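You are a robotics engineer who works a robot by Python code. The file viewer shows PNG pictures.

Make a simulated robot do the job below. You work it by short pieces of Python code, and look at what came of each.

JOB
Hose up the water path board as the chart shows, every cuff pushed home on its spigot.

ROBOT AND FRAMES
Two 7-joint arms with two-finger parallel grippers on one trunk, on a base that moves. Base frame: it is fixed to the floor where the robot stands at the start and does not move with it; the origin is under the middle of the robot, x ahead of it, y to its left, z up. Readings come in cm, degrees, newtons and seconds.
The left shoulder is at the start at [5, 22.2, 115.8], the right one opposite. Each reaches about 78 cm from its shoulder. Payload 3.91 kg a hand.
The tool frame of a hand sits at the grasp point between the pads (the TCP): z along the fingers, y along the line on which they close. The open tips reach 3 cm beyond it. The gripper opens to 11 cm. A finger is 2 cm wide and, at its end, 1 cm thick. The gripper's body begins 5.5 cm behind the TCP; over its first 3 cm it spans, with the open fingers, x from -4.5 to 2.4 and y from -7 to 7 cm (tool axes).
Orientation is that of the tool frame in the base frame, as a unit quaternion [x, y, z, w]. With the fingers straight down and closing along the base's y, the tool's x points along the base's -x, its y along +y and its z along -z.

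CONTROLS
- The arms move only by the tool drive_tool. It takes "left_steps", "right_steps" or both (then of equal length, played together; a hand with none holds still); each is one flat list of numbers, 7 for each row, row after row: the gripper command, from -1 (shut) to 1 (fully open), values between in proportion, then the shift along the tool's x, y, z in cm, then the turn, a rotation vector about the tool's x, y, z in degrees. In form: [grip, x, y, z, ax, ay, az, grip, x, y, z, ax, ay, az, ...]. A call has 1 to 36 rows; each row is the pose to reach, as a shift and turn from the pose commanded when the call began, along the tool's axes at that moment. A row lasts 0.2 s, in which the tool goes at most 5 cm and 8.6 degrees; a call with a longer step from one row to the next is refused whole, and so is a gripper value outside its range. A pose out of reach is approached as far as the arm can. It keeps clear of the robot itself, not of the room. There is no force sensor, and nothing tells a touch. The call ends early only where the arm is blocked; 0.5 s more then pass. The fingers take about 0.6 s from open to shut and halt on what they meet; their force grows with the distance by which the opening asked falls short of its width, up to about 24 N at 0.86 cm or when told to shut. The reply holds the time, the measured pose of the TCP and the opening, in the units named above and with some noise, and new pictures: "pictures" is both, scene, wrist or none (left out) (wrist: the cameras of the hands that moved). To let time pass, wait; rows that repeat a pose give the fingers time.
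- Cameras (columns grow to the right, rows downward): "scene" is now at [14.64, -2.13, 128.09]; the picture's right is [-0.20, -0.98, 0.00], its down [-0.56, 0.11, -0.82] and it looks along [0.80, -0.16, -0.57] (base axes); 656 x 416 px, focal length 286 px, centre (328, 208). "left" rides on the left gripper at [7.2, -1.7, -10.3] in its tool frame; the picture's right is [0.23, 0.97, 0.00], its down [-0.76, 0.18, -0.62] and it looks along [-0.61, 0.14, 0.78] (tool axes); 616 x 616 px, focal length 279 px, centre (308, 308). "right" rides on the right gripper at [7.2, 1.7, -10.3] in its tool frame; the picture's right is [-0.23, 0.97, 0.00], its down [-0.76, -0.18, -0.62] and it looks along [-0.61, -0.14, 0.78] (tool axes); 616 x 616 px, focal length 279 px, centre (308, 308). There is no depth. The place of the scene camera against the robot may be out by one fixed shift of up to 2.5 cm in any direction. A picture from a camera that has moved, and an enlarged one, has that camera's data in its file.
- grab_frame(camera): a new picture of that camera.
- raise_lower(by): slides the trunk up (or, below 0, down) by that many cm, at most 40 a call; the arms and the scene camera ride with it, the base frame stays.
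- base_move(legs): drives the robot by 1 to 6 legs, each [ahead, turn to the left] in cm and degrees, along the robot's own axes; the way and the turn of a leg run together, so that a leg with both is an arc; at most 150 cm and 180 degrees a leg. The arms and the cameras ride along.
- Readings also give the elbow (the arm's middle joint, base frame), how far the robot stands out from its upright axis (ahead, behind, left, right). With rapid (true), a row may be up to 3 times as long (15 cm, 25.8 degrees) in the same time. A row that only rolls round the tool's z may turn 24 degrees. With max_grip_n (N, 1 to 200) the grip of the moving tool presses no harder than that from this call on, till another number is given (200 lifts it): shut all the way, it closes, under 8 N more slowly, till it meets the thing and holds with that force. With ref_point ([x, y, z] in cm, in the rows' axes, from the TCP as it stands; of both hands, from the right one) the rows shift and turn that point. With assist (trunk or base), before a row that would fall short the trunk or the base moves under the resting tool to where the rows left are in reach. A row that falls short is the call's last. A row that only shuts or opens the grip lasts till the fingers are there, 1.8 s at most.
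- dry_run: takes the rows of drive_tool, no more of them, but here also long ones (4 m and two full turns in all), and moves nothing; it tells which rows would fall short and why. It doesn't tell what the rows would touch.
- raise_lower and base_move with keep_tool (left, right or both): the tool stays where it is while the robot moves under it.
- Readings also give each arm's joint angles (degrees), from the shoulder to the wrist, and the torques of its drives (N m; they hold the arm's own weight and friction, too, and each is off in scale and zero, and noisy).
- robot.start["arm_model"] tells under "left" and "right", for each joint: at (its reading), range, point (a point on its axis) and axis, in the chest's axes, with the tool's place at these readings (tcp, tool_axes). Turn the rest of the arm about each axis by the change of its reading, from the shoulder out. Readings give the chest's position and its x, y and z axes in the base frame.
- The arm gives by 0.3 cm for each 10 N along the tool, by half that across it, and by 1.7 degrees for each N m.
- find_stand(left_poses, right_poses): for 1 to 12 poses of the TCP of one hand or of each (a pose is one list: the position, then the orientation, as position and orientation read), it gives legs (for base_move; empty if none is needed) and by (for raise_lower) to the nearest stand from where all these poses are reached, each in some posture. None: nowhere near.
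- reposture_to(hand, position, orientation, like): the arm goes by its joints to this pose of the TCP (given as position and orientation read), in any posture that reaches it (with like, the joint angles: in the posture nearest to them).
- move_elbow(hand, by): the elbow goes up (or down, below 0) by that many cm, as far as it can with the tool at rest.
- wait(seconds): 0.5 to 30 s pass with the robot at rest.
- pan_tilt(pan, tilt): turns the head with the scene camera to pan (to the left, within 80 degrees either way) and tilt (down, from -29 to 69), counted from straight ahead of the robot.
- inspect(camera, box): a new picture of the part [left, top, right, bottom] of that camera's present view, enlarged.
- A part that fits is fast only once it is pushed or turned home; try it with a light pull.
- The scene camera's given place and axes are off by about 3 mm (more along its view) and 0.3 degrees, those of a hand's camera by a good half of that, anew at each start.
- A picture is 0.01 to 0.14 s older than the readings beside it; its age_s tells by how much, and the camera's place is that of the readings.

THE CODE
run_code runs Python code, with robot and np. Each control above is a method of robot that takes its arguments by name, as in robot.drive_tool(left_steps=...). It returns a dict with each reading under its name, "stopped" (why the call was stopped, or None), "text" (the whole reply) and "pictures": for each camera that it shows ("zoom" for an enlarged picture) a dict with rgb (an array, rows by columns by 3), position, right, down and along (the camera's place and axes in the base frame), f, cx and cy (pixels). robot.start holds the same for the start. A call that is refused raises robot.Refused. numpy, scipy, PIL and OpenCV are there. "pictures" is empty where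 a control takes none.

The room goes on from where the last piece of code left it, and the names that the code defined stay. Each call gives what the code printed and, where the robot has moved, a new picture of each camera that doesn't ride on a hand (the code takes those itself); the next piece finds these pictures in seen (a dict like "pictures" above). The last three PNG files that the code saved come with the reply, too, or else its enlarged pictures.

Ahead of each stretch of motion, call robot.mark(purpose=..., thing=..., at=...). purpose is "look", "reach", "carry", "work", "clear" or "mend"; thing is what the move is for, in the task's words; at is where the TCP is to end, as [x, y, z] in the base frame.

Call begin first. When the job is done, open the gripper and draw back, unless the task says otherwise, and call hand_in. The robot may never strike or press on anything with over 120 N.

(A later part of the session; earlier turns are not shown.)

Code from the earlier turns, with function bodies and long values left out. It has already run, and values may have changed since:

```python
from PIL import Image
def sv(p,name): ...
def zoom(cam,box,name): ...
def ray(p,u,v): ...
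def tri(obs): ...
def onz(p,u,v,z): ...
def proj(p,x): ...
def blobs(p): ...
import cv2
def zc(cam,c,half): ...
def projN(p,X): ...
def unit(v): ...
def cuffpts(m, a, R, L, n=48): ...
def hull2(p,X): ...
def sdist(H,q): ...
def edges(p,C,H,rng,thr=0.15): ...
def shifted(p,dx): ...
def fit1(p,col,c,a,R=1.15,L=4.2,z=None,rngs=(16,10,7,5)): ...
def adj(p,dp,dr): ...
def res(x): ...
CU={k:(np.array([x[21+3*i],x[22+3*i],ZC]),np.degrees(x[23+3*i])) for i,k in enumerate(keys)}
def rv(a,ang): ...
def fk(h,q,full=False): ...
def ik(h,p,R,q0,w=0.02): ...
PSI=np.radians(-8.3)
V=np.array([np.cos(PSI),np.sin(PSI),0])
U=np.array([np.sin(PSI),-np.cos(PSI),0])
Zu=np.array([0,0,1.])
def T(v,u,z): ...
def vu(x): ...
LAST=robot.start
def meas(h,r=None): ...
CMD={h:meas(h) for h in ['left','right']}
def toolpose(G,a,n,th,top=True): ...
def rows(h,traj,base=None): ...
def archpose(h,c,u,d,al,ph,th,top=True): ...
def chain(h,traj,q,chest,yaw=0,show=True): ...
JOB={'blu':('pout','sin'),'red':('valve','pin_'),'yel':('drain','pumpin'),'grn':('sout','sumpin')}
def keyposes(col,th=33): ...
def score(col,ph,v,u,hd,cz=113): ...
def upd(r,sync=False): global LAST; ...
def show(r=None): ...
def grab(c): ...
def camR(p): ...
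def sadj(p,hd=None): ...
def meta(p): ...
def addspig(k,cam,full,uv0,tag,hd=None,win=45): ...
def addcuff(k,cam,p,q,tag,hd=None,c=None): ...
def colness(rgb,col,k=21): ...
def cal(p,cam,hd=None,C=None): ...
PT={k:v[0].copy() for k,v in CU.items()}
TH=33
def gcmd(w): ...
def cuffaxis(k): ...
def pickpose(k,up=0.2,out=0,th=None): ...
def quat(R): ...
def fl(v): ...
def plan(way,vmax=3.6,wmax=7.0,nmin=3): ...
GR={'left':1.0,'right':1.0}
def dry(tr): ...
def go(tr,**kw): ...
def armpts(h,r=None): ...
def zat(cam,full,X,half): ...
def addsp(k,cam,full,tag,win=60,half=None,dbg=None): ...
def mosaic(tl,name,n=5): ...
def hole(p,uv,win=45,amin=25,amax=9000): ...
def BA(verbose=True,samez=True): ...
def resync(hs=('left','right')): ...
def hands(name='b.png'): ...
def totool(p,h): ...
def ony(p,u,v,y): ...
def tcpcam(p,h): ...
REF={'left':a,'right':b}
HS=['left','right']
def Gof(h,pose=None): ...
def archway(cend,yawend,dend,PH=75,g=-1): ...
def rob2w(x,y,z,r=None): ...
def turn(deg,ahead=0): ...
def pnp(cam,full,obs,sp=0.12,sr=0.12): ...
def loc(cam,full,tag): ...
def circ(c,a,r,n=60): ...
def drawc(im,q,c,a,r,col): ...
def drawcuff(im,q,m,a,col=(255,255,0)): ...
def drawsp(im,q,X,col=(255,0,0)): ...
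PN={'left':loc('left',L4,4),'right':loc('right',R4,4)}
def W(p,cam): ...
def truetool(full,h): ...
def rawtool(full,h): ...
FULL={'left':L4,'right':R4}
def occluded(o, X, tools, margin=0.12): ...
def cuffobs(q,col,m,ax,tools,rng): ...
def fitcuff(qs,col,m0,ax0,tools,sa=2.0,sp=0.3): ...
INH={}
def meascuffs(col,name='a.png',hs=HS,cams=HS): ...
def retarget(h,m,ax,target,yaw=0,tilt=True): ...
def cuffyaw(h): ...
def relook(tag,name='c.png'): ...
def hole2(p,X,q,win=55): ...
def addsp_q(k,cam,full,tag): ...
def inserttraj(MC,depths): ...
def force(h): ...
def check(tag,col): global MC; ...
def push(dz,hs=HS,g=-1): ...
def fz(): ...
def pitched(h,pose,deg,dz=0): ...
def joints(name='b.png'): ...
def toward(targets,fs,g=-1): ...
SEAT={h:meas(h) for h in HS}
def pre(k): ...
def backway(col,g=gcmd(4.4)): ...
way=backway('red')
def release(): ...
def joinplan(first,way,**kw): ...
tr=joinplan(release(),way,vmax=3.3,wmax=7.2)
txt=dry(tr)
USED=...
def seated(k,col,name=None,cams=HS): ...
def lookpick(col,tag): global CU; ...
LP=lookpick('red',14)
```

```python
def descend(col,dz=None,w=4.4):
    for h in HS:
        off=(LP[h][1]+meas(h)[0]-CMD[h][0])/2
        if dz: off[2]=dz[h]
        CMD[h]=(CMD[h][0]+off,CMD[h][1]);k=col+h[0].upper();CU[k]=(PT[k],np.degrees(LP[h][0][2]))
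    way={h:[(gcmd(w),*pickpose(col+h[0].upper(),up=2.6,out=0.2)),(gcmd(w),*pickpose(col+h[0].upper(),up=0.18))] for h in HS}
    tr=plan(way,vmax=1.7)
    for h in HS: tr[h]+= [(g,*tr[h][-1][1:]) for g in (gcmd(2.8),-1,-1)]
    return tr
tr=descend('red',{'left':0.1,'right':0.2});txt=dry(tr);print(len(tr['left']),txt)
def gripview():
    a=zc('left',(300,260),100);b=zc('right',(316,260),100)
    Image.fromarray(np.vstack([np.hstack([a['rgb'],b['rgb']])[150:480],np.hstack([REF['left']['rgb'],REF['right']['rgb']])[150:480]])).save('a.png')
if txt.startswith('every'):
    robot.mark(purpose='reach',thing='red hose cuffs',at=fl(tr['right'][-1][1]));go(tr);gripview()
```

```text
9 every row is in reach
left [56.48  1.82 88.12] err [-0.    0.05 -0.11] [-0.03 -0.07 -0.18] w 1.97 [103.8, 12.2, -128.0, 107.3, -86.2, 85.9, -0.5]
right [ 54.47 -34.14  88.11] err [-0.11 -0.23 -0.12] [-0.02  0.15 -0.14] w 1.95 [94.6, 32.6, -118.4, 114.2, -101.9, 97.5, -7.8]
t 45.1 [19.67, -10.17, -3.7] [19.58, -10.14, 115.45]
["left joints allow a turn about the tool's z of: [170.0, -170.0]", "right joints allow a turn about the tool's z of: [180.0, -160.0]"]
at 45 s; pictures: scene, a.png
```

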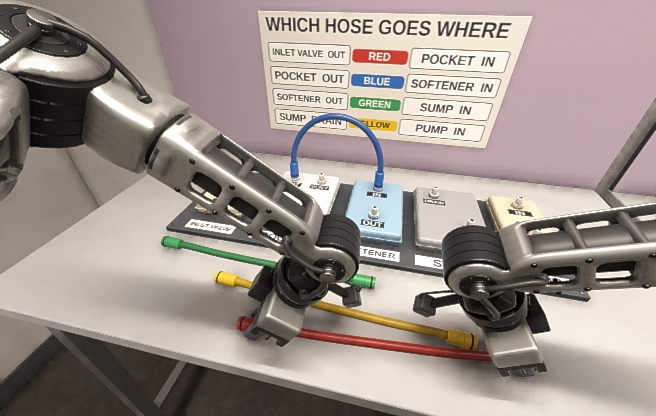

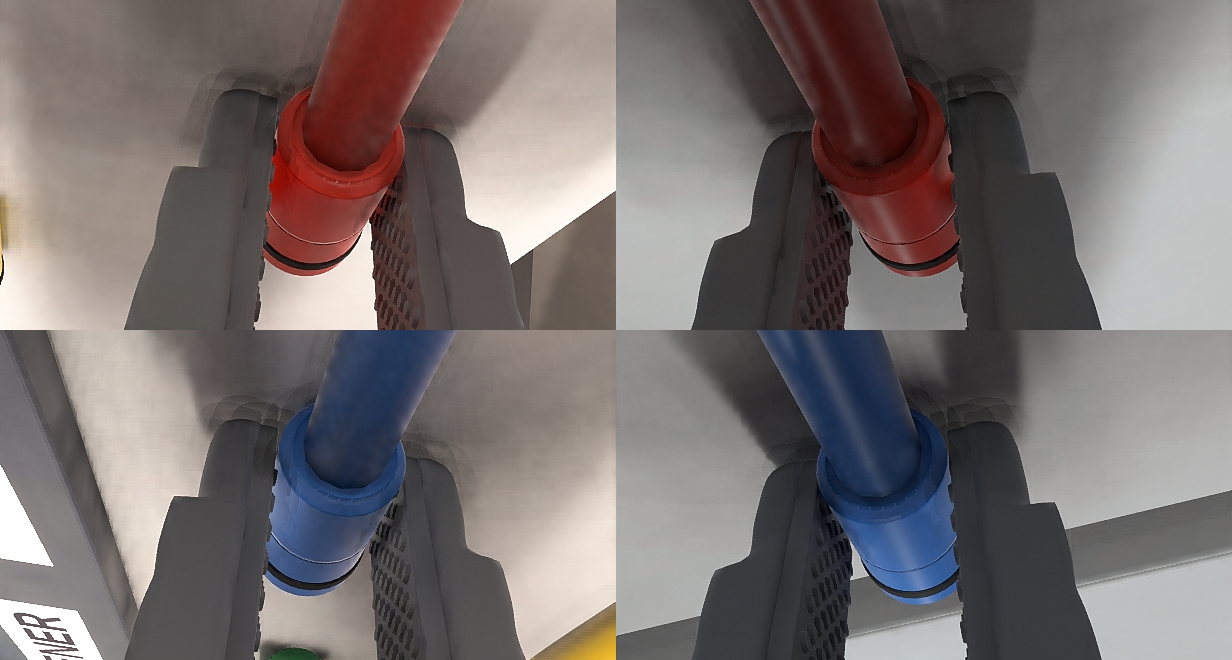

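```python
col='red';TG=dict(zip(HS,JOB[col]));INH.clear()
def carryplan(col,back=9,z=98.5):
    A,B=PT[TG['left']],PT[TG['right']];c=(A+B)/2-V*back;c[2]=z
    way=archway(c,np.degrees(PSI)-90,np.linalg.norm(B-A))
    tr=plan(way,vmax=3.2,wmax=6.8)
    fin={h:[(-1,*archpose(h,PT[TG[h]]+Zu*dz,U,0,90,75,TH)) for dz in (3.5,-1.2)] for h in HS}
    for h in HS: chain(h,way[h]+fin[h],np.array(LAST[h+'_joint angles']),np.array(LAST['chest position']),LAST['robot x, y, heading'][2])
    return tr,dry({h:tr[h]+fin[h] for h in HS})
tr,txt=carryplan(col);print(len(tr['left']),txt)
if txt.startswith('every'):
    robot.mark(purpose='carry',thing='red hose',at=fl(tr['right'][-1][1]));go(tr)
    relook(15);MC=meascuffs(col)
```

```text
left [ 100.   25. -117.  113.  -91.   88.   -3.] 0.0 elb [ 54.  21. 120.] wr [ 56.  -5. 108.]
left [  98.   43. -107.  124. -100.   84.   -4.] 0.0 elb [ 50.  29. 118.] wr [ 55.   2. 112.]
left [  82.   67.  -83.  129. -110.   73.   -8.] 0.0 elb [ 41.  37. 114.] wr [ 55.  12. 115.]
left [  54.   79.  -56.  122. -114.   48.   -1.] 0.0 elb [ 35.  40. 112.] wr [ 56.  21. 113.]
left [  48.   76.  -52.  107. -113.   34.   15.] 0.0 elb [ 35.  40. 111.] wr [ 61.  26. 110.]
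left [  64.   60.  -69.   84. -106.   30.    5.] 0.0 elb [ 43.  35. 109.] wr [ 70.  25. 107.]
left [  58.   57.  -68.   80. -107.   25.    2.] 0.0 elb [ 43.  35. 107.] wr [ 70.  25. 102.]
right [  99.   40. -116.  119.  -99.   91.  -12.] 0.0 elb [ 46. -52. 118.] wr [ 55. -27. 108.]
right [  97.   50. -105.  125. -102.   85.  -10.] 0.0 elb [ 42. -55. 117.] wr [ 53. -29. 112.]
right [  93.   48.  -95.  129. -113.   75.   13.] 0.0 elb [ 43. -55. 116.] wr [ 51. -27. 115.]
right [  97.   24. -103.  119. -137.   72.   64.] 0.0 elb [ 50. -45. 119.] wr [ 52. -17. 113.]
right [  97.   -6. -107.   86. -142.   72.   99.] 0.0 elb [ 53. -29. 118.] wr [ 57.  -2. 110.]
right [  89.   -9. -107.   62. -143.   57.   87.] 0.0 elb [ 53. -28. 114.] wr [ 66.  -3. 107.]
right [  83.  -11. -109.   58. -149.   54.   90.] 0.0 elb [ 52. -27. 111.] wr [ 66.  -3. 102.]
21 every row is in reach
left [75.55 19.86 99.78] err [ 0.21  0.05 -0.08] [-0.03 -0.21  0.07] w 1.97 [104.9, 76.7, -118.0, 106.8, -114.3, 20.9, 27.6]
right [72.84 -0.26 99.74] err [ 0.4  -0.18 -0.12] [-0.12 -0.09  0.02] w 1.96 [83.8, -3.8, -94.0, 84.8, -153.0, 78.4, 87.2]
t 50.3 [19.67, -10.17, -3.7] [19.53, -9.93, 115.77]
["left joints allow a turn about the tool's z of: [210.0, -150.0]", "right joints allow a turn about the tool's z of: [90.0, -190.0]"]
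left n 4 [-0.07 -0.01  0.02  0.01  0.   -0.04] res 0.2
right n 4 [-0.11 -0.06  0.02  0.04  0.04  0.04] res 0.6
left mouth [77.37 19.04 95.84] moved [-0.06  0.07 -0.08] tilt deg [ 1.27 -0.06] intool (array([-2.21, -0.04,  3.99]), array([ 0.85, -0.01, -0.53])) [(26, 19), (52, 39)] res 0.69
right mouth [74.84  0.01 96.01] moved [-0.18 -0.01  0.22] tilt deg [1.79 0.51] intool (array([-2.01, -0.01,  3.74]), array([ 0.86, -0.  , -0.52])) [(51, 26), (31, 21)] res 0.89
at 50 s; pictures: scene, c.png, a.png
```

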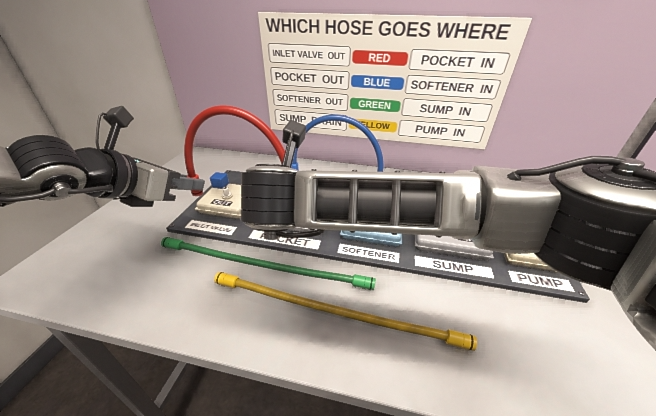

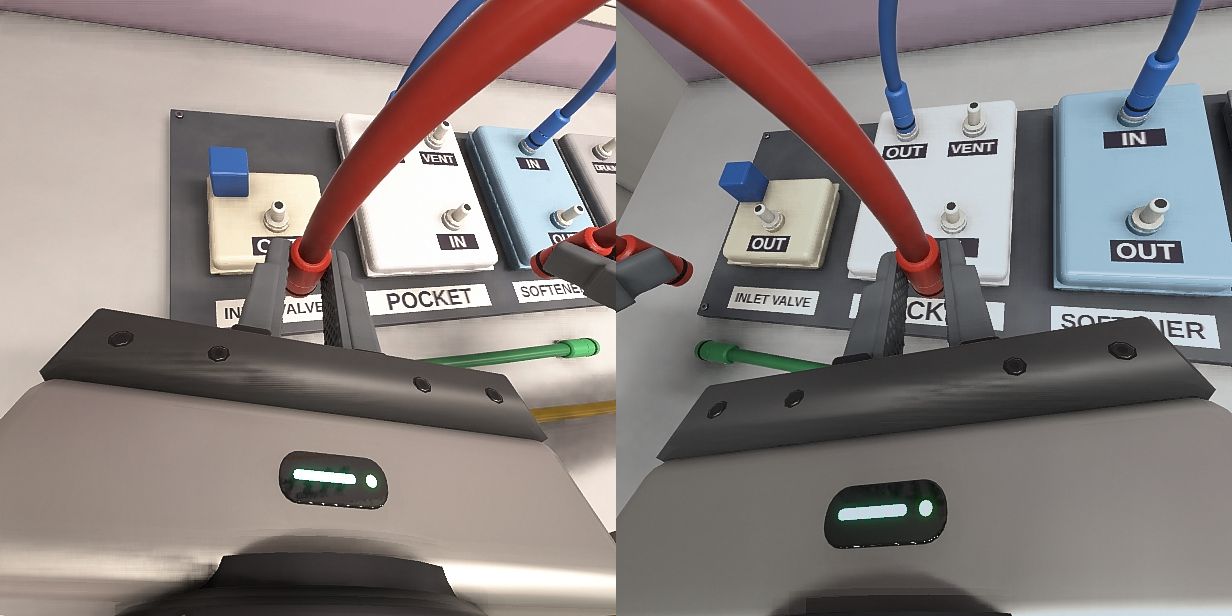

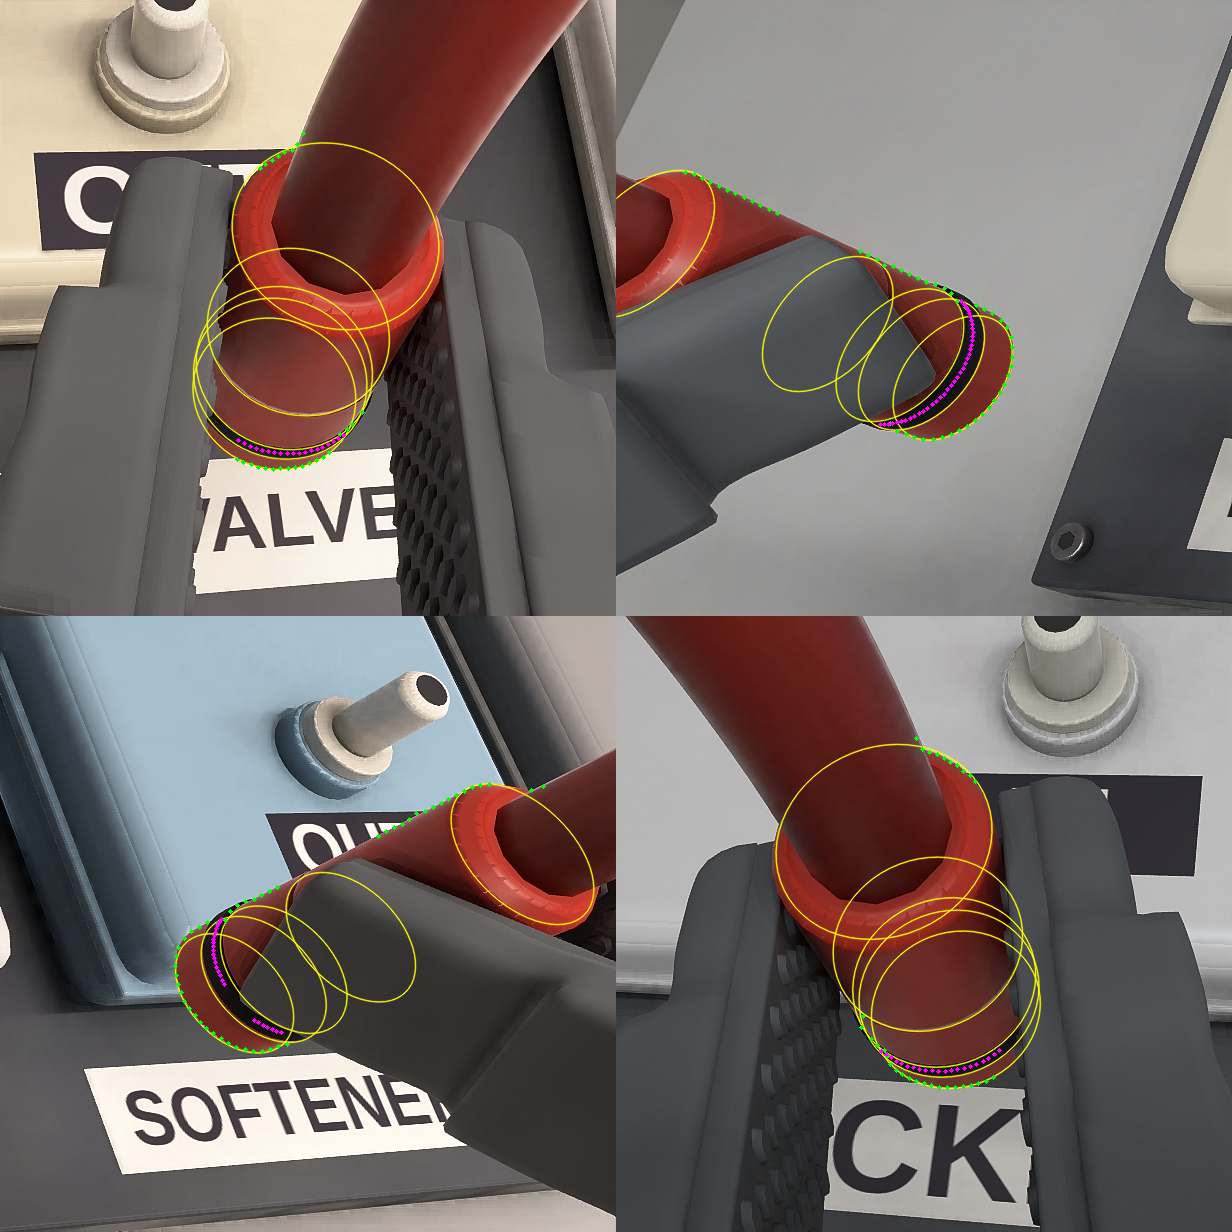

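```python
BA(['valve','pin_'])
for h in HS: PN[h]=loc(h,FULL[h],15)
MC=meascuffs(col,'x.png')
print('cube front right',[vu(onz(W(FULL['left'],'left'),247,196,89.3)),vu(onz(W(FULL['right'],'right'),139,203,89.3))],'valve',vu(PT['valve']))
def hoverplan(h0=1.0):
    way={}
    for h,s in [('left',-1),('right',1)]:
        dy=np.degrees(PSI)+15*s-cuffyaw(h);m,ax=MC[h];t=PT[TG[h]]+Zu*h0
        mid=m+(t-m)*[.72,.72,.38]
        way[h]=[(-1,*retarget(h,m,ax,mid,dy*.7)),(-1,*retarget(h,m,ax,t,dy))]
    return plan(way,vmax=2.4)
tr=hoverplan();txt=dry(tr);print(len(tr['left']),txt)
if txt.startswith('every'):
    robot.mark(purpose='carry',thing='red hose',at=fl(tr['right'][-1][1]))
    go(tr);check(16,col)
```

```text
{'scene': array([ 0.43,  1.25, -0.83, -0.26,  0.29, -0.46]), 'left': array([ 0.05,  0.06, -0.25, -0.08,  0.11, -0.07]), 'right': array([ 0.01,  0.08,  0.11, -0.04, -0.05,  0.05]), 'shift': array([-0.04,  0.11, -0.47])} zc,zs [85.99 91.75] [0.07 0.06]
pin_ [83.44 -1.15 91.74] [ 82.74 -10.91  91.74] [0.06 0.04 0.06] 15
valve [86.14 17.65 91.74] [ 82.69 -29.9   91.74] [0.08 0.06 0.07] 5
med 0.1486291003344384 []
left n 4 [-0.06 -0.03  0.03 -0.01 -0.02 -0.07] res 0.3
right n 4 [-0.06 -0.05  0.05  0.    0.02  0.02] res 0.2
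left mouth [77.38 19.02 95.88] moved [-0.01  0.    0.03] tilt deg [ 1.18 -0.19] intool (array([-2.19, -0.04,  3.96]), array([ 0.85, -0.  , -0.53])) [(24, 19), (52, 39)] res 0.68
right mouth [74.84 -0.   96.04] moved [-0.05 -0.01 -0.  ] tilt deg [1.82 0.61] intool (array([-2.04, -0.01,  3.7 ]), array([ 0.86, -0.01, -0.52])) [(43, 27), (31, 21)] res 0.96
cube front right [array([ 85.54, -32.38,  89.3 ]), array([ 85.27, -33.39,  89.3 ])] valve [ 82.69 -29.9   91.74]
6 every row is in reach
left [84.23 18.51 96.7 ] err [0.21 0.06 0.02] [ 0.16 -0.13 -0.34] w 1.97 [98.4, 58.5, -119.6, 83.9, -99.3, 10.6, 17.4]
right [81.03 -1.42 96.48] err [ 0.11 -0.15 -0.01] [ 0.19  0.09 -0.05] w 1.96 [83.3, -7.5, -99.9, 63.3, -152.2, 59.5, 85.2]
t 52.0 [19.67, -10.17, -3.7] [19.54, -9.93, 115.74]
["left joints allow a turn about the tool's z of: [260.0, -160.0]", "right joints allow a turn about the tool's z of: [100.0, -280.0]"]
left n 2 [ 0.06  0.03  0.06 -0.02 -0.04  0.04] res 0.2
right n 2 [-0.07 -0.   -0.01  0.01  0.03  0.01] res 0.0
left mouth [86.15 17.66 92.88] moved [-0.01  0.    0.02] tilt deg [ 0.22 -0.33] intool (array([-2.17, -0.04,  3.94]), array([ 0.85, -0.  , -0.52])) [(27, 20), (53, 39)] res 1.01
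right mouth [83.23 -1.04 92.81] moved [-0.   -0.   -0.01] tilt deg [ 0.17 -0.02] intool (array([-2.05, -0.  ,  3.7 ]), array([ 0.86, -0.01, -0.52])) [(44, 25), (31, 21)] res 0.85
left mouth - tip [0.01 0.01 1.14]
right mouth - tip [-0.22  0.11  1.07]
at 52 s; pictures: scene, x.png, c.png, a.png
```

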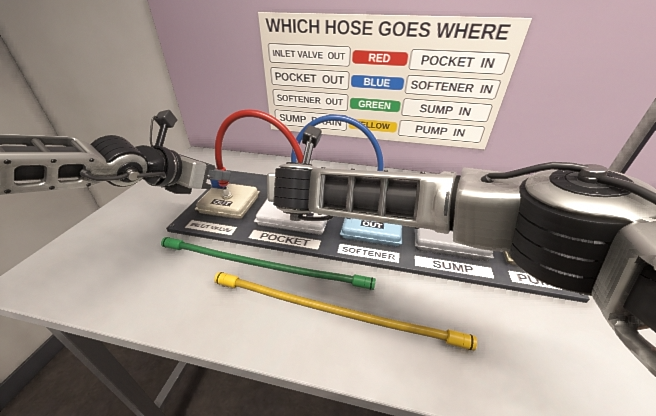

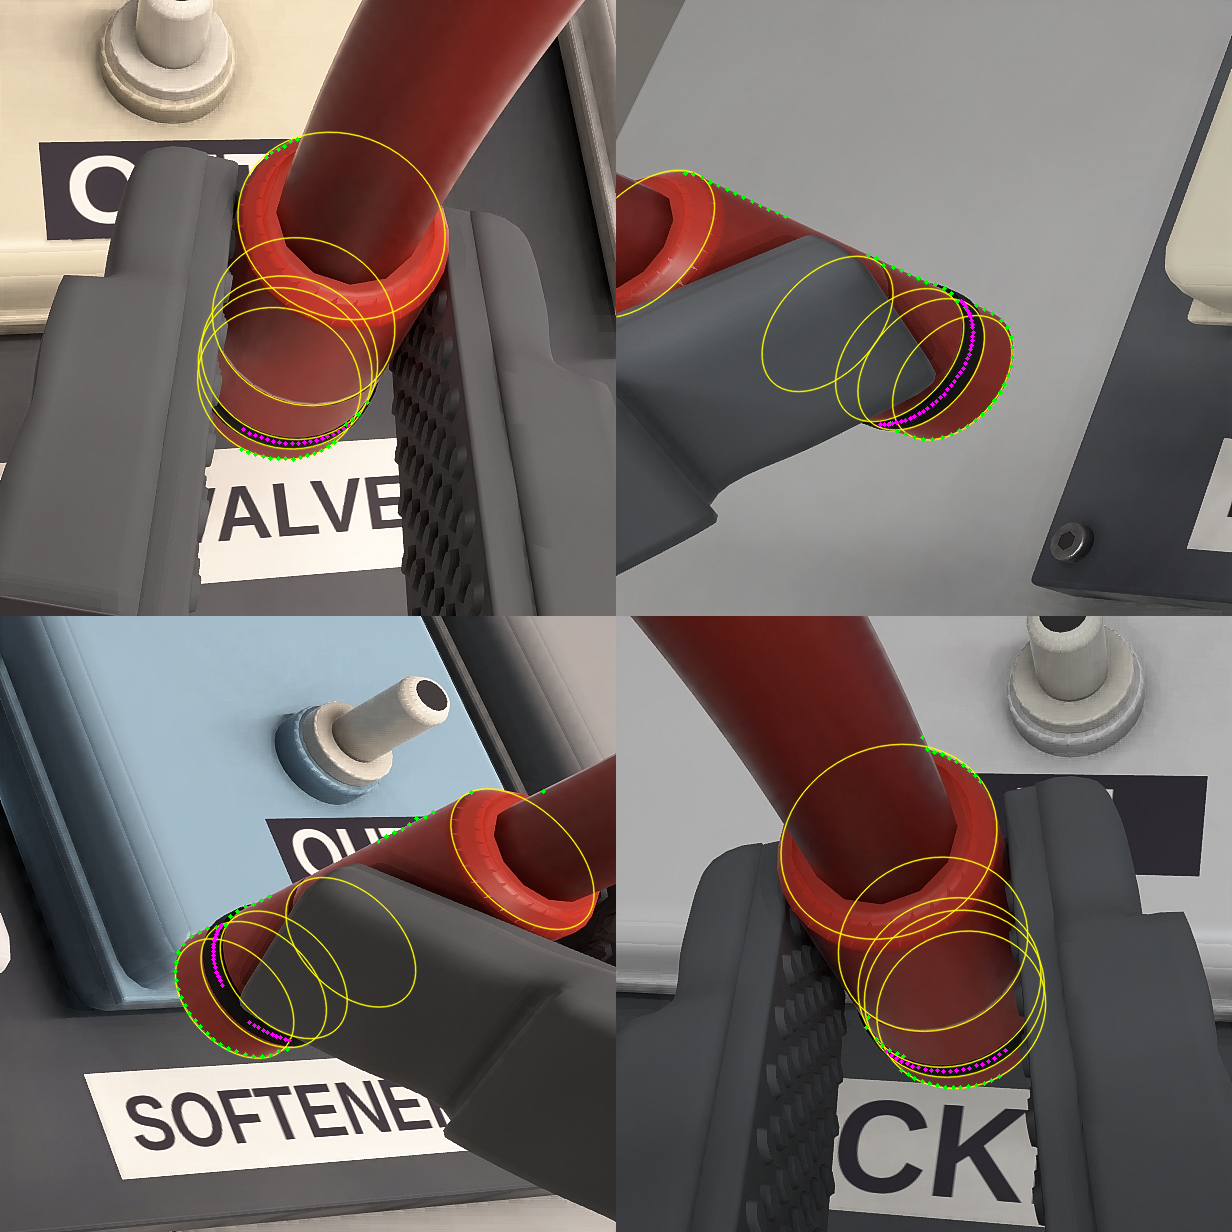

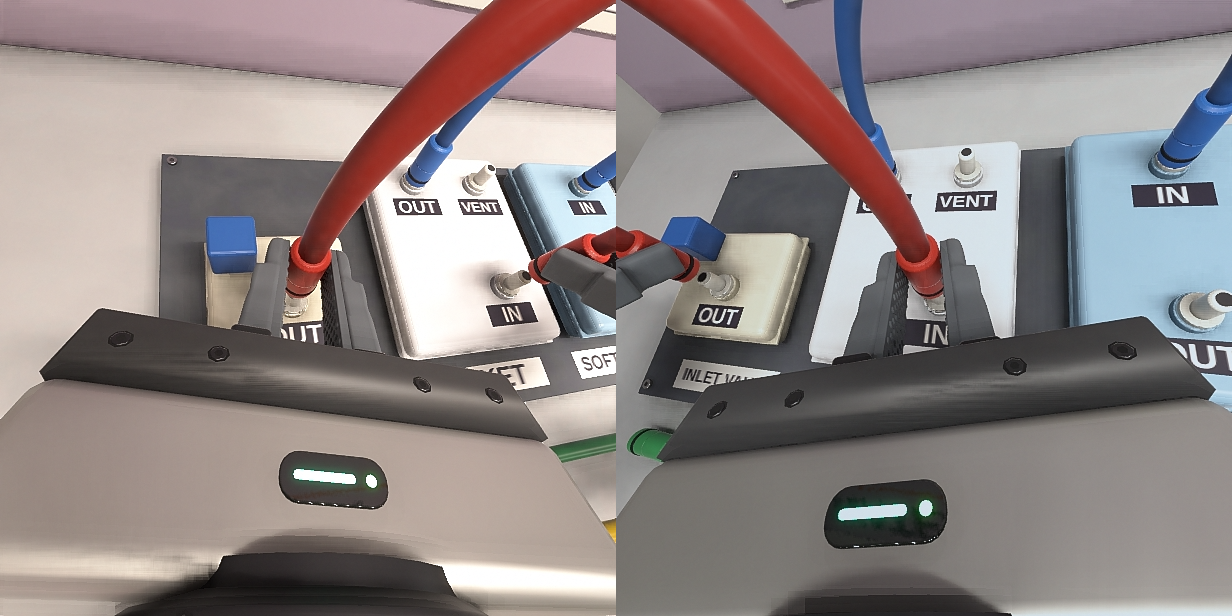

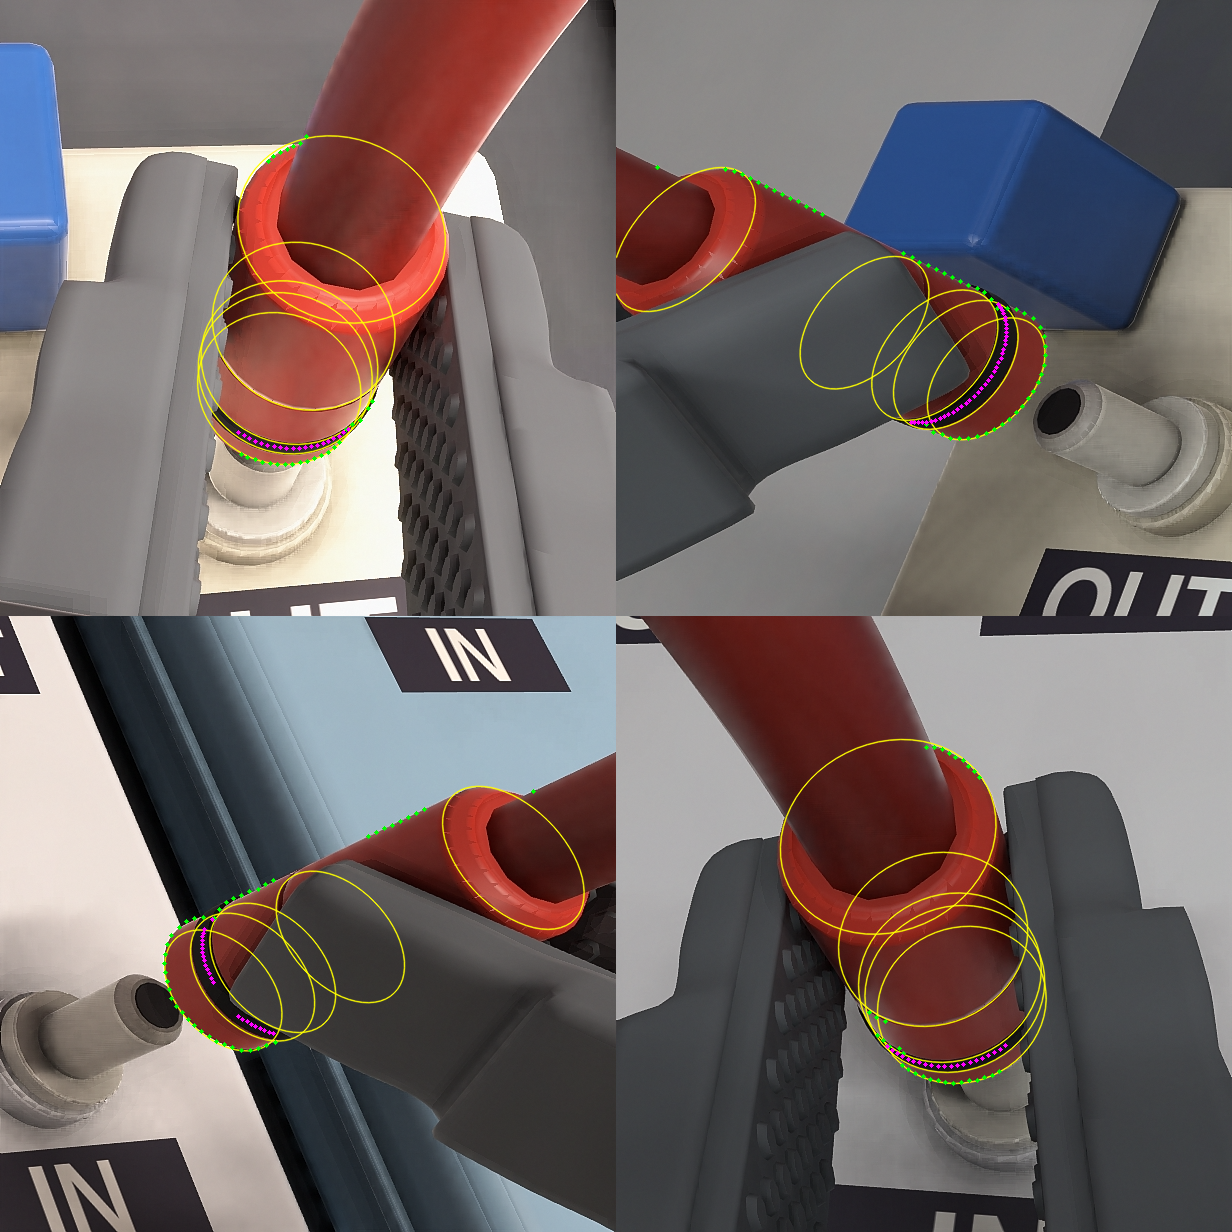

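```python
def presstraj(end=-3.3,pit=1.6):
    ds=[0.7,0.3,0.0,-0.4,-0.9,-1.5,-2.1,-2.7,end+0.2,end];tr={}
    for h in HS:
        tr[h]=[]
        for d in ds:
            f=np.clip((-d-0.8)/(-end-0.8),0,1)
            tr[h].append((-1,*pitched(h,retarget(h,*MC[h],PT[TG[h]]+Zu*d,tilt=False),pit*f)))
    return tr
tq0={h:np.array(LAST[h+'_joint torques']) for h in HS}
tr=presstraj();txt=dry(tr);print(txt)
if txt.startswith('every'):
    robot.mark(purpose='work',thing='red hose cuffs',at=fl(tr['right'][-1][1]+Zu*1.7))
    go(tr);print('N down',fz());USED|=set(JOB[col]);check(17,col);joints('c.png')
```

```text
every row is in reach
left [84.14 18.5  93.97] err [0.1  0.08 1.67] [-0.71 -2.17  0.12] w 1.97 [91.3, 57.5, -115.8, 81.3, -107.7, 7.6, 23.7]
right [81.2  -1.27 93.17] err [0.03 0.1  0.99] [ 0.19 -1.76  0.09] w 1.96 [79.2, -8.8, -101.6, 58.9, -155.6, 56.2, 86.5]
t 54.3 [19.68, -10.16, -3.7] [19.05, -10.01, 115.63]
["left joints allow a turn about the tool's z of: [260.0, -170.0]", "right joints allow a turn about the tool's z of: [90.0, -280.0]"]
N down [19.0, 13.8]
left n 1 [ 0.02 -0.01  0.04 -0.02 -0.01  0.01] res 0.0
right n 1 [-0.   -0.01 -0.   -0.    0.   -0.  ] res 0.0
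left mouth [86.1  17.6  90.23] moved [-0.04  0.01  0.05] tilt deg [-0.51  0.62] intool (array([-2.15, -0.04,  3.88]), array([ 0.85, -0.01, -0.53])) [(27, 20), (46, 40)] res 0.87
right mouth [83.36 -1.14 90.17] moved [0.08 0.02 0.59] tilt deg [0.1  0.04] intool (array([-1.5 , -0.02,  3.47]), array([ 0.86, -0.01, -0.51])) [(45, 7), (35, 22)] res 0.9
left mouth - tip [-0.05 -0.05 -1.51]
right mouth - tip [-0.09  0.01 -1.57]
at 54 s; pictures: scene, a.png, c.png
```

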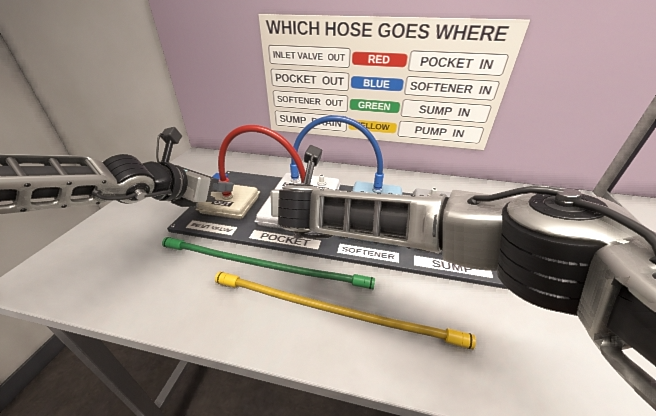

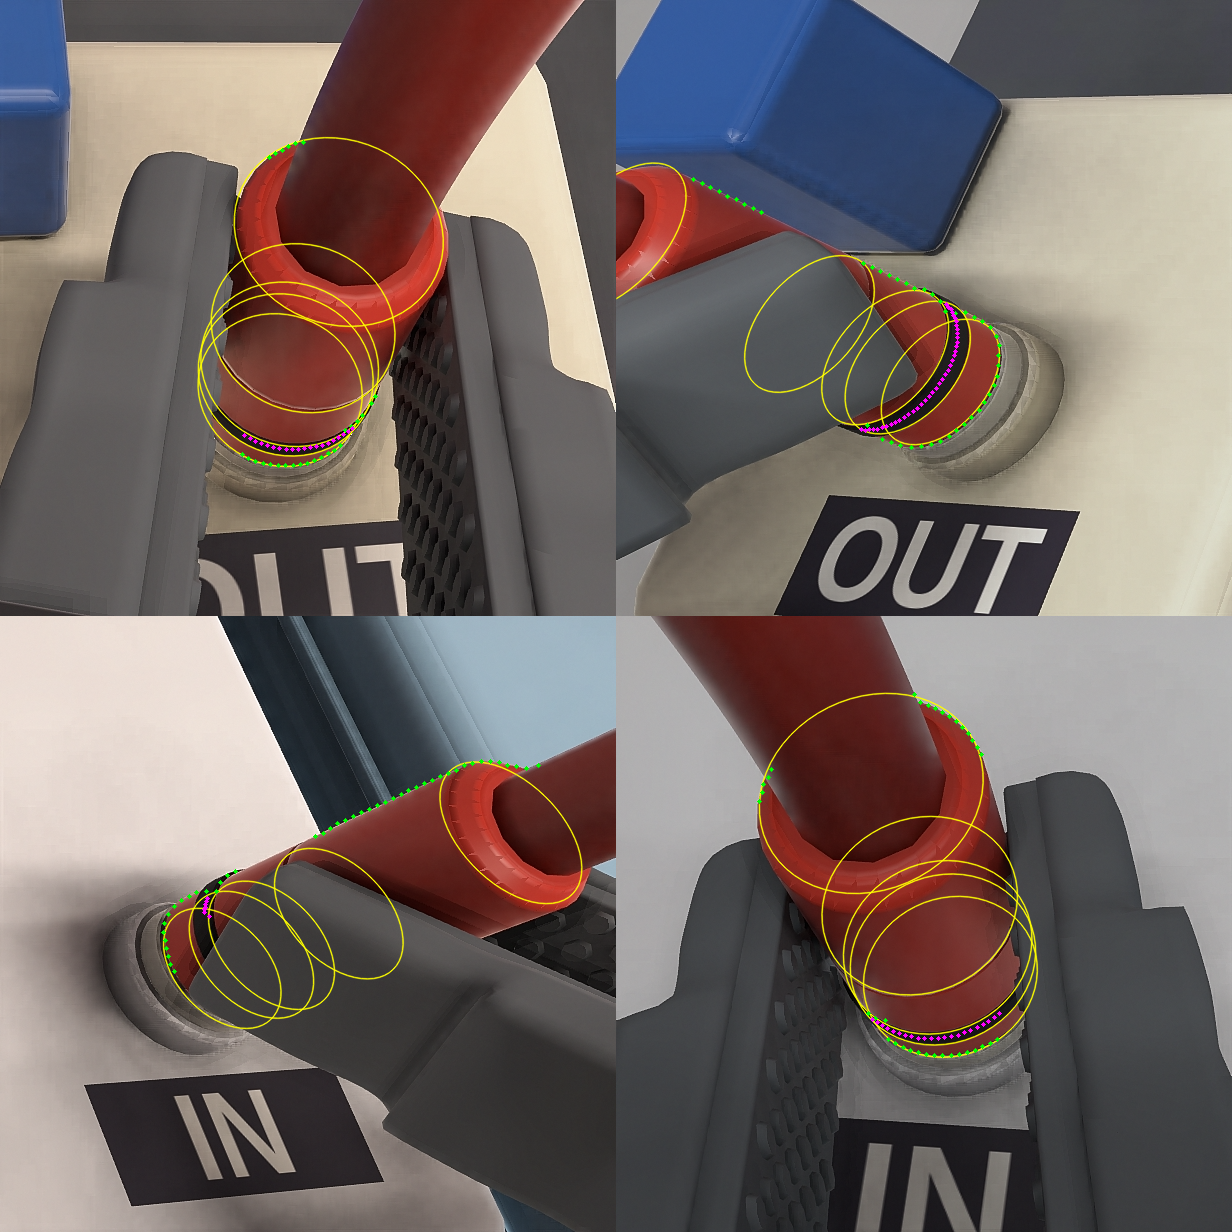

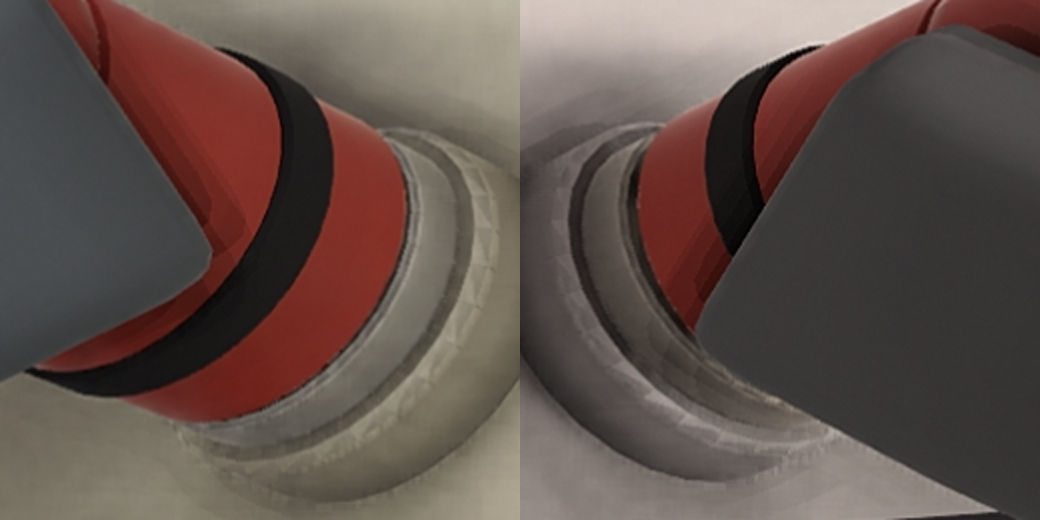

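```python
tr={'left':[(-1,*pitched('left',(CMD['left'][0]+V*0.08*f,CMD['left'][1]),0.7*f,-0.15*f)) for f in (.5,1)],'right':[(-1,*pitched('right',(CMD['right'][0]+V*0.1*f,CMD['right'][1]),0.7*f,-0.5*f)) for f in (.5,1)]}
go(tr);print('N down',fz(),[force(h) for h in HS]);check(18,col);joints('c.png')
```

```text
left [84.19 18.48 93.99] err [0.05 0.07 1.81] [-0.73 -2.09  0.17] w 1.97 [93.0, 57.0, -117.3, 81.0, -102.3, 8.6, 19.5]
right [81.24 -1.28 93.15] err [-0.04  0.11  1.45] [ 0.35 -2.1   0.15] w 1.96 [79.5, -8.7, -101.2, 58.8, -154.9, 55.9, 85.7]
t 55.1 [19.67, -10.17, -3.7] [18.97, -10.09, 115.32]
["left joints allow a turn about the tool's z of: [260.0, -170.0]", "right joints allow a turn about the tool's z of: [90.0, -280.0]"]
N down [18.0, 17.8] [array([  1.81,  -4.01, -19.19]), array([ -0.83,  -0.3 , -17.46])]
left n 1 [-0.08 -0.06  0.02 -0.02  0.01 -0.05] res 0.1
right n 1 [ 0.06 -0.06  0.08 -0.01 -0.04 -0.02] res 0.1
left mouth [86.15 17.66 90.17] moved [ 0.01 -0.   -0.09] tilt deg [0.31 1.79] intool (array([-2.22, -0.04,  3.94]), array([ 0.84, -0.04, -0.54])) [(25, 20), (48, 40)] res 1.46
right mouth [83.33 -1.12 90.14] moved [-0.03 -0.    0.  ] tilt deg [1.59 0.16] intool (array([-1.51, -0.02,  3.45]), array([ 0.87, -0.01, -0.49])) [(44, 13), (37, 22)] res 1.17
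left mouth - tip [ 0.01  0.01 -1.58]
right mouth - tip [-0.12  0.02 -1.6 ]
at 55 s; pictures: scene, a.png, c.png
```

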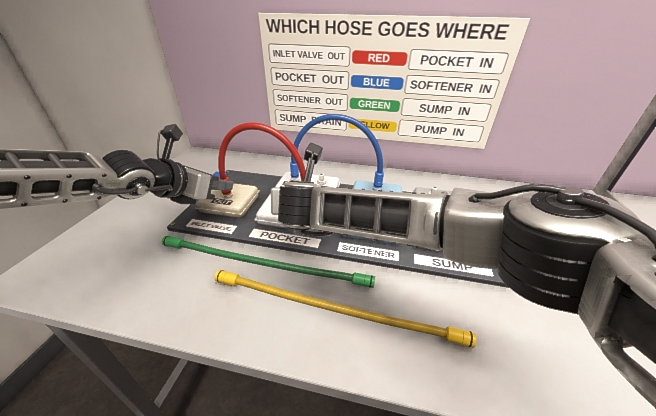

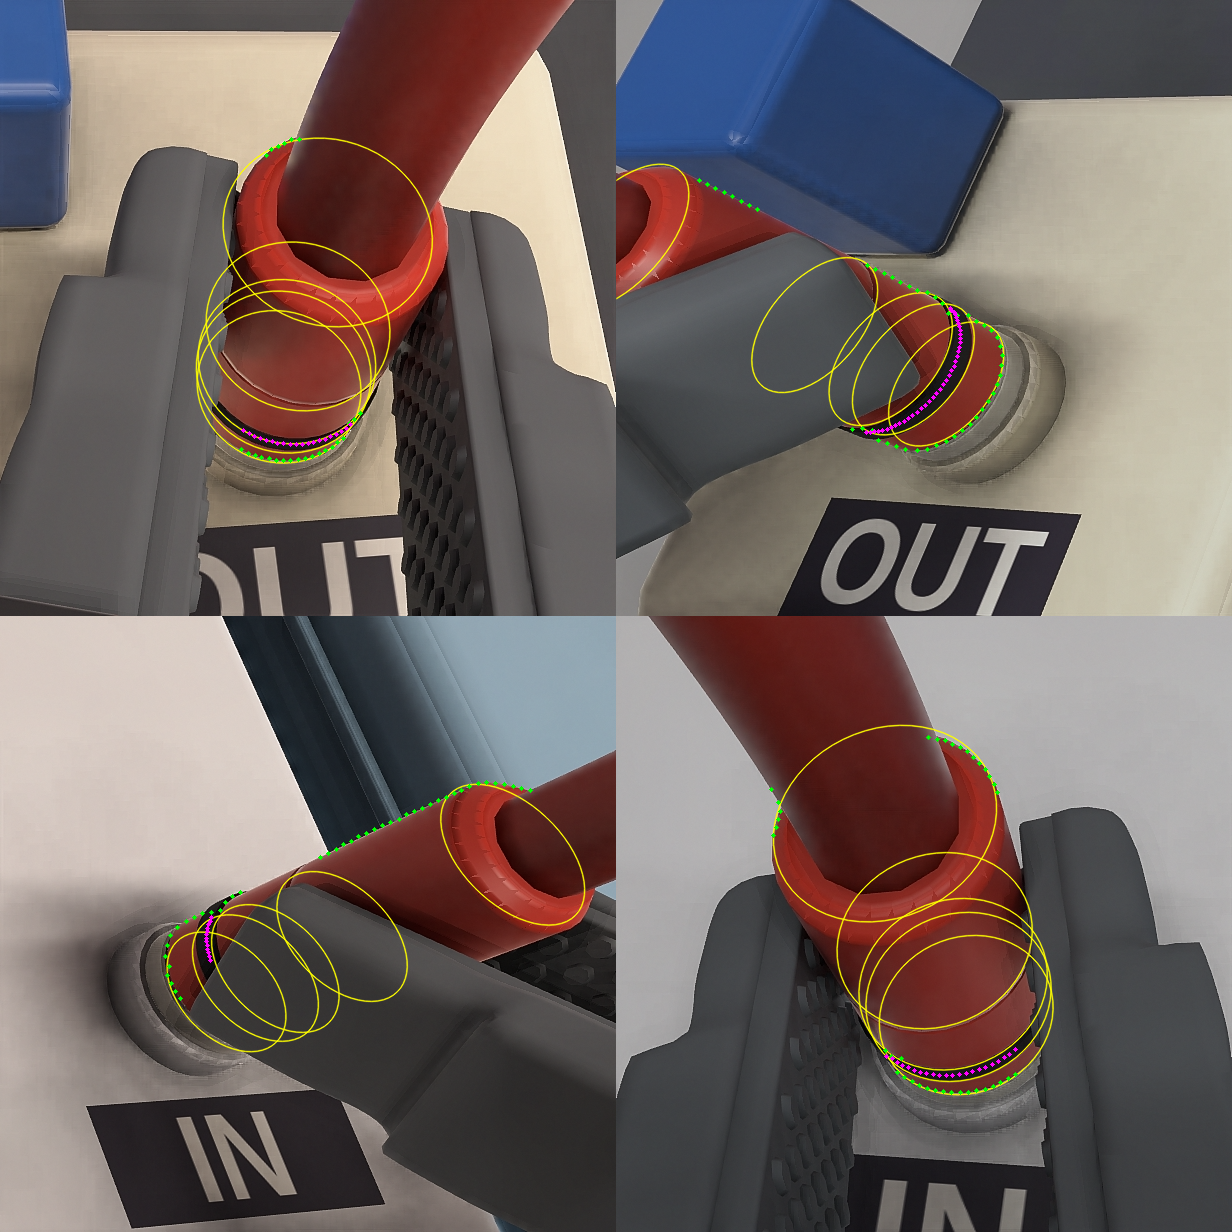

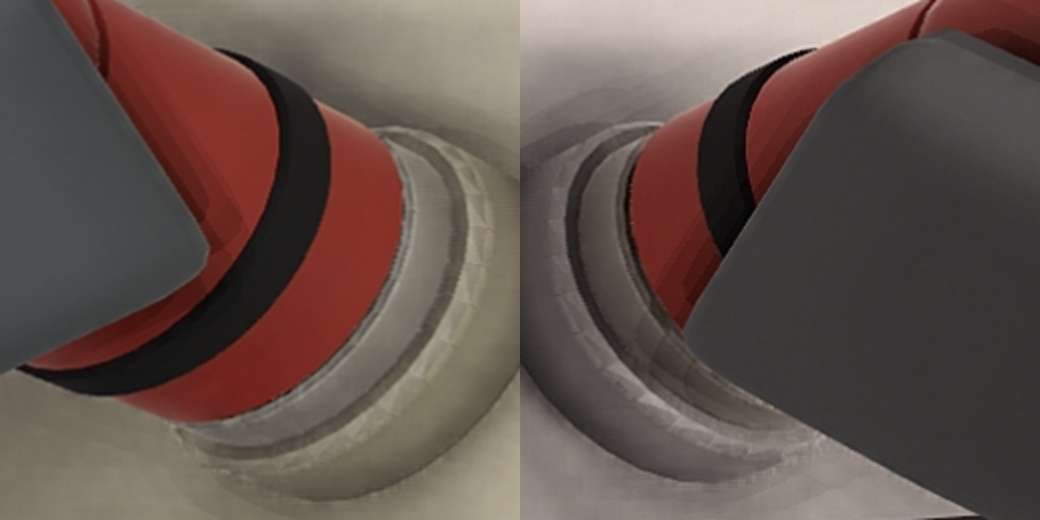

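```python
def pull(col,dz=0.35):
    global SEAT
    SEAT={h:meas(h) for h in HS}
    robot.mark(purpose='work',thing={'red':'red','yel':'yellow','grn':'green'}[col]+' hose cuffs (light pull)',at=fl(SEAT['right'][0]+Zu*dz))
    go(toward({h:(SEAT[h][0]+Zu*dz,SEAT[h][1]) for h in HS},[.3,.6,.85,1]));print('N down',fz(),[meas(h)[0]-SEAT[h][0] for h in HS])
pull(col);check(19,col);joints('a.png')
```

```text
left [84.13 18.46 93.97] err [-0.06 -0.02 -0.37] [0.16 0.55 0.17] w 1.97 [93.1, 58.1, -116.0, 82.7, -106.0, 10.4, 22.5]
right [81.15 -1.44 93.24] err [-0.09 -0.16 -0.26] [-0.12  0.41 -0.06] w 1.96 [80.1, -8.2, -100.9, 60.5, -154.4, 57.1, 85.7]
t 56.1 [19.67, -10.17, -3.7] [19.56, -9.99, 115.19]
["left joints allow a turn about the tool's z of: [260.0, -170.0]", "right joints allow a turn about the tool's z of: [90.0, -280.0]"]
N down [-5.2, -3.7] [array([-0.06, -0.02, -0.02]), array([-0.09, -0.16,  0.09])]
left n 1 [-0.02 -0.03  0.04 -0.02 -0.   -0.02] res 0.1
right n 1 [-0.03  0.04 -0.04  0.01  0.02  0.01] res 0.0
left mouth [86.09 17.65 90.18] moved [-0.   -0.02  0.02] tilt deg [0.99 1.05] intool (array([-2.2 , -0.02,  3.94]), array([ 0.85, -0.03, -0.53])) [(25, 20), (48, 40)] res 0.76
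right mouth [83.33 -1.13 90.13] moved [-0.    0.01 -0.01] tilt deg [2.19 0.29] intool (array([-1.52, -0.03,  3.45]), array([ 0.87, -0.01, -0.49])) [(42, 13), (36, 22)] res 0.83
left mouth - tip [-0.05 -0.   -1.57]
right mouth - tip [-0.11  0.01 -1.61]
at 56 s; pictures: scene, c.png, a.png
```

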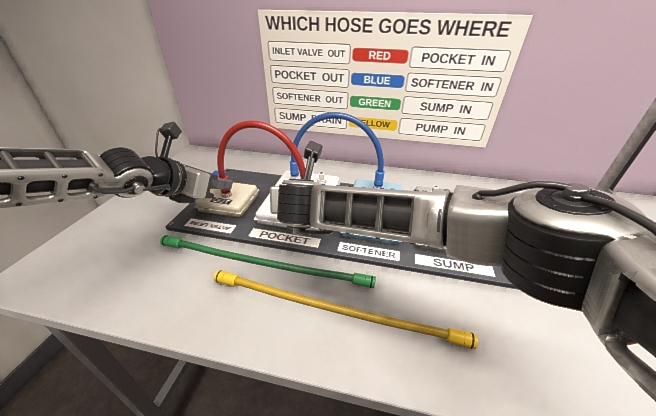

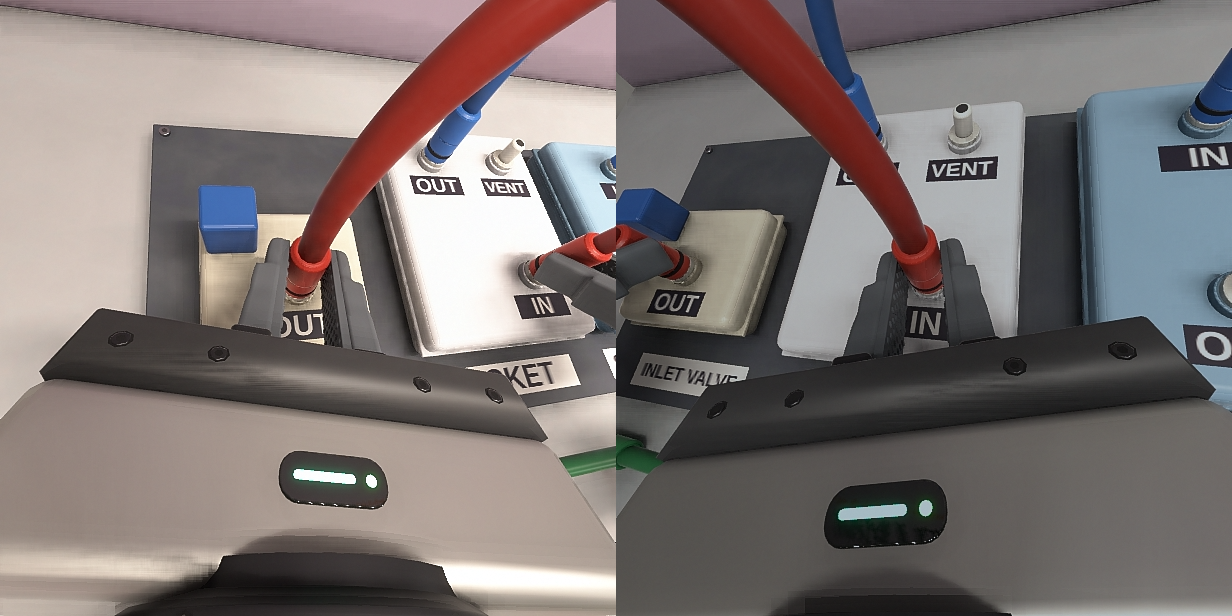

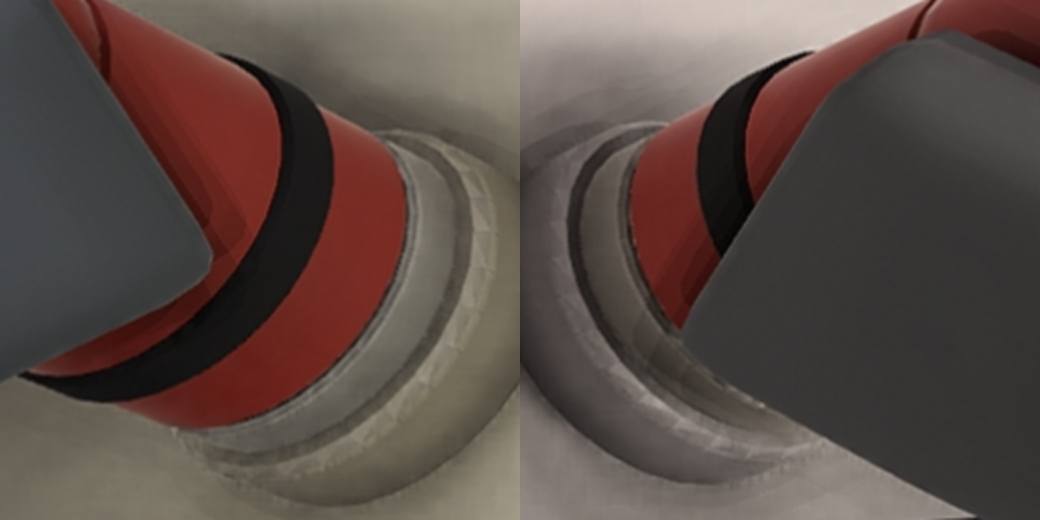

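```python
def release(w=3.8):
    tr=toward({h:(SEAT[h][0]-Zu*0.05,SEAT[h][1]) for h in HS},[1,1,1])
    for h in HS:
        tr[h]=[(g,p,R) for g,(_,p,R) in zip([-1,gcmd(w),gcmd(w)],tr[h])]
    return tr
way=backway('yel')
tr=joinplan(release(),way,vmax=3.3,wmax=7.2);txt=dry(tr);print(len(tr['left']),txt)
print([vu(Gof(h,tr[h][i][1:])) for i in (5,7,9,12) for h in HS])
if txt.startswith('every'):
    robot.mark(purpose='clear',thing='red hose',at=fl(tr['right'][6][1]))
    go({h:tr[h][:7] for h in HS});relook(20)
    mosaic(seated('valve','red')+seated('pin_','red'),'a.png',4)
```

```text
26 every row is in reach
[array([ 77.32, -31.52,  96.2 ]), array([77.3 , -9.72, 95.26]), array([ 74.76, -31.21,  97.57]), array([74.56, -7.84, 96.85]), array([ 73.2 , -30.02,  98.36]), array([73.04, -4.16, 97.9 ]), array([ 71.52, -27.63,  98.98]), array([71.6 ,  3.06, 98.84])]
left [77.71 20.9  98.5 ] err [ 0.11 -0.21  0.11] [0.02 0.06 0.09] w 4.38 [98.7, 74.1, -113.3, 100.3, -109.0, 18.1, 20.7]
right [74.15 -2.47 97.52] err [ 0.09 -0.17  0.01] [-0.01  0.12 -0.09] w 4.4 [88.4, -1.0, -103.3, 85.8, -151.4, 71.3, 94.7]
t 58.4 [19.67, -10.17, -3.7] [19.48, -10.02, 115.31]
["left joints allow a turn about the tool's z of: [220.0, -160.0]", "right joints allow a turn about the tool's z of: [90.0, -150.0]"]
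left n 1 [ 0.04  0.    0.03 -0.01 -0.02  0.02] res 0.1
right n 2 [-0.1  -0.02 -0.   -0.01  0.04  0.01] res 0.1
valve mouth - tip [-0.04  0.02 -1.58] tilt [ 1.34 -0.49] [(101, 38), (107, 39)] 1.56
pin_ mouth - tip [-0.04 -0.01 -1.58] tilt [ 0.66 -0.24] [(108, 40), (100, 37)] 1.51
at 58 s; pictures: scene, c.png, a.png
```

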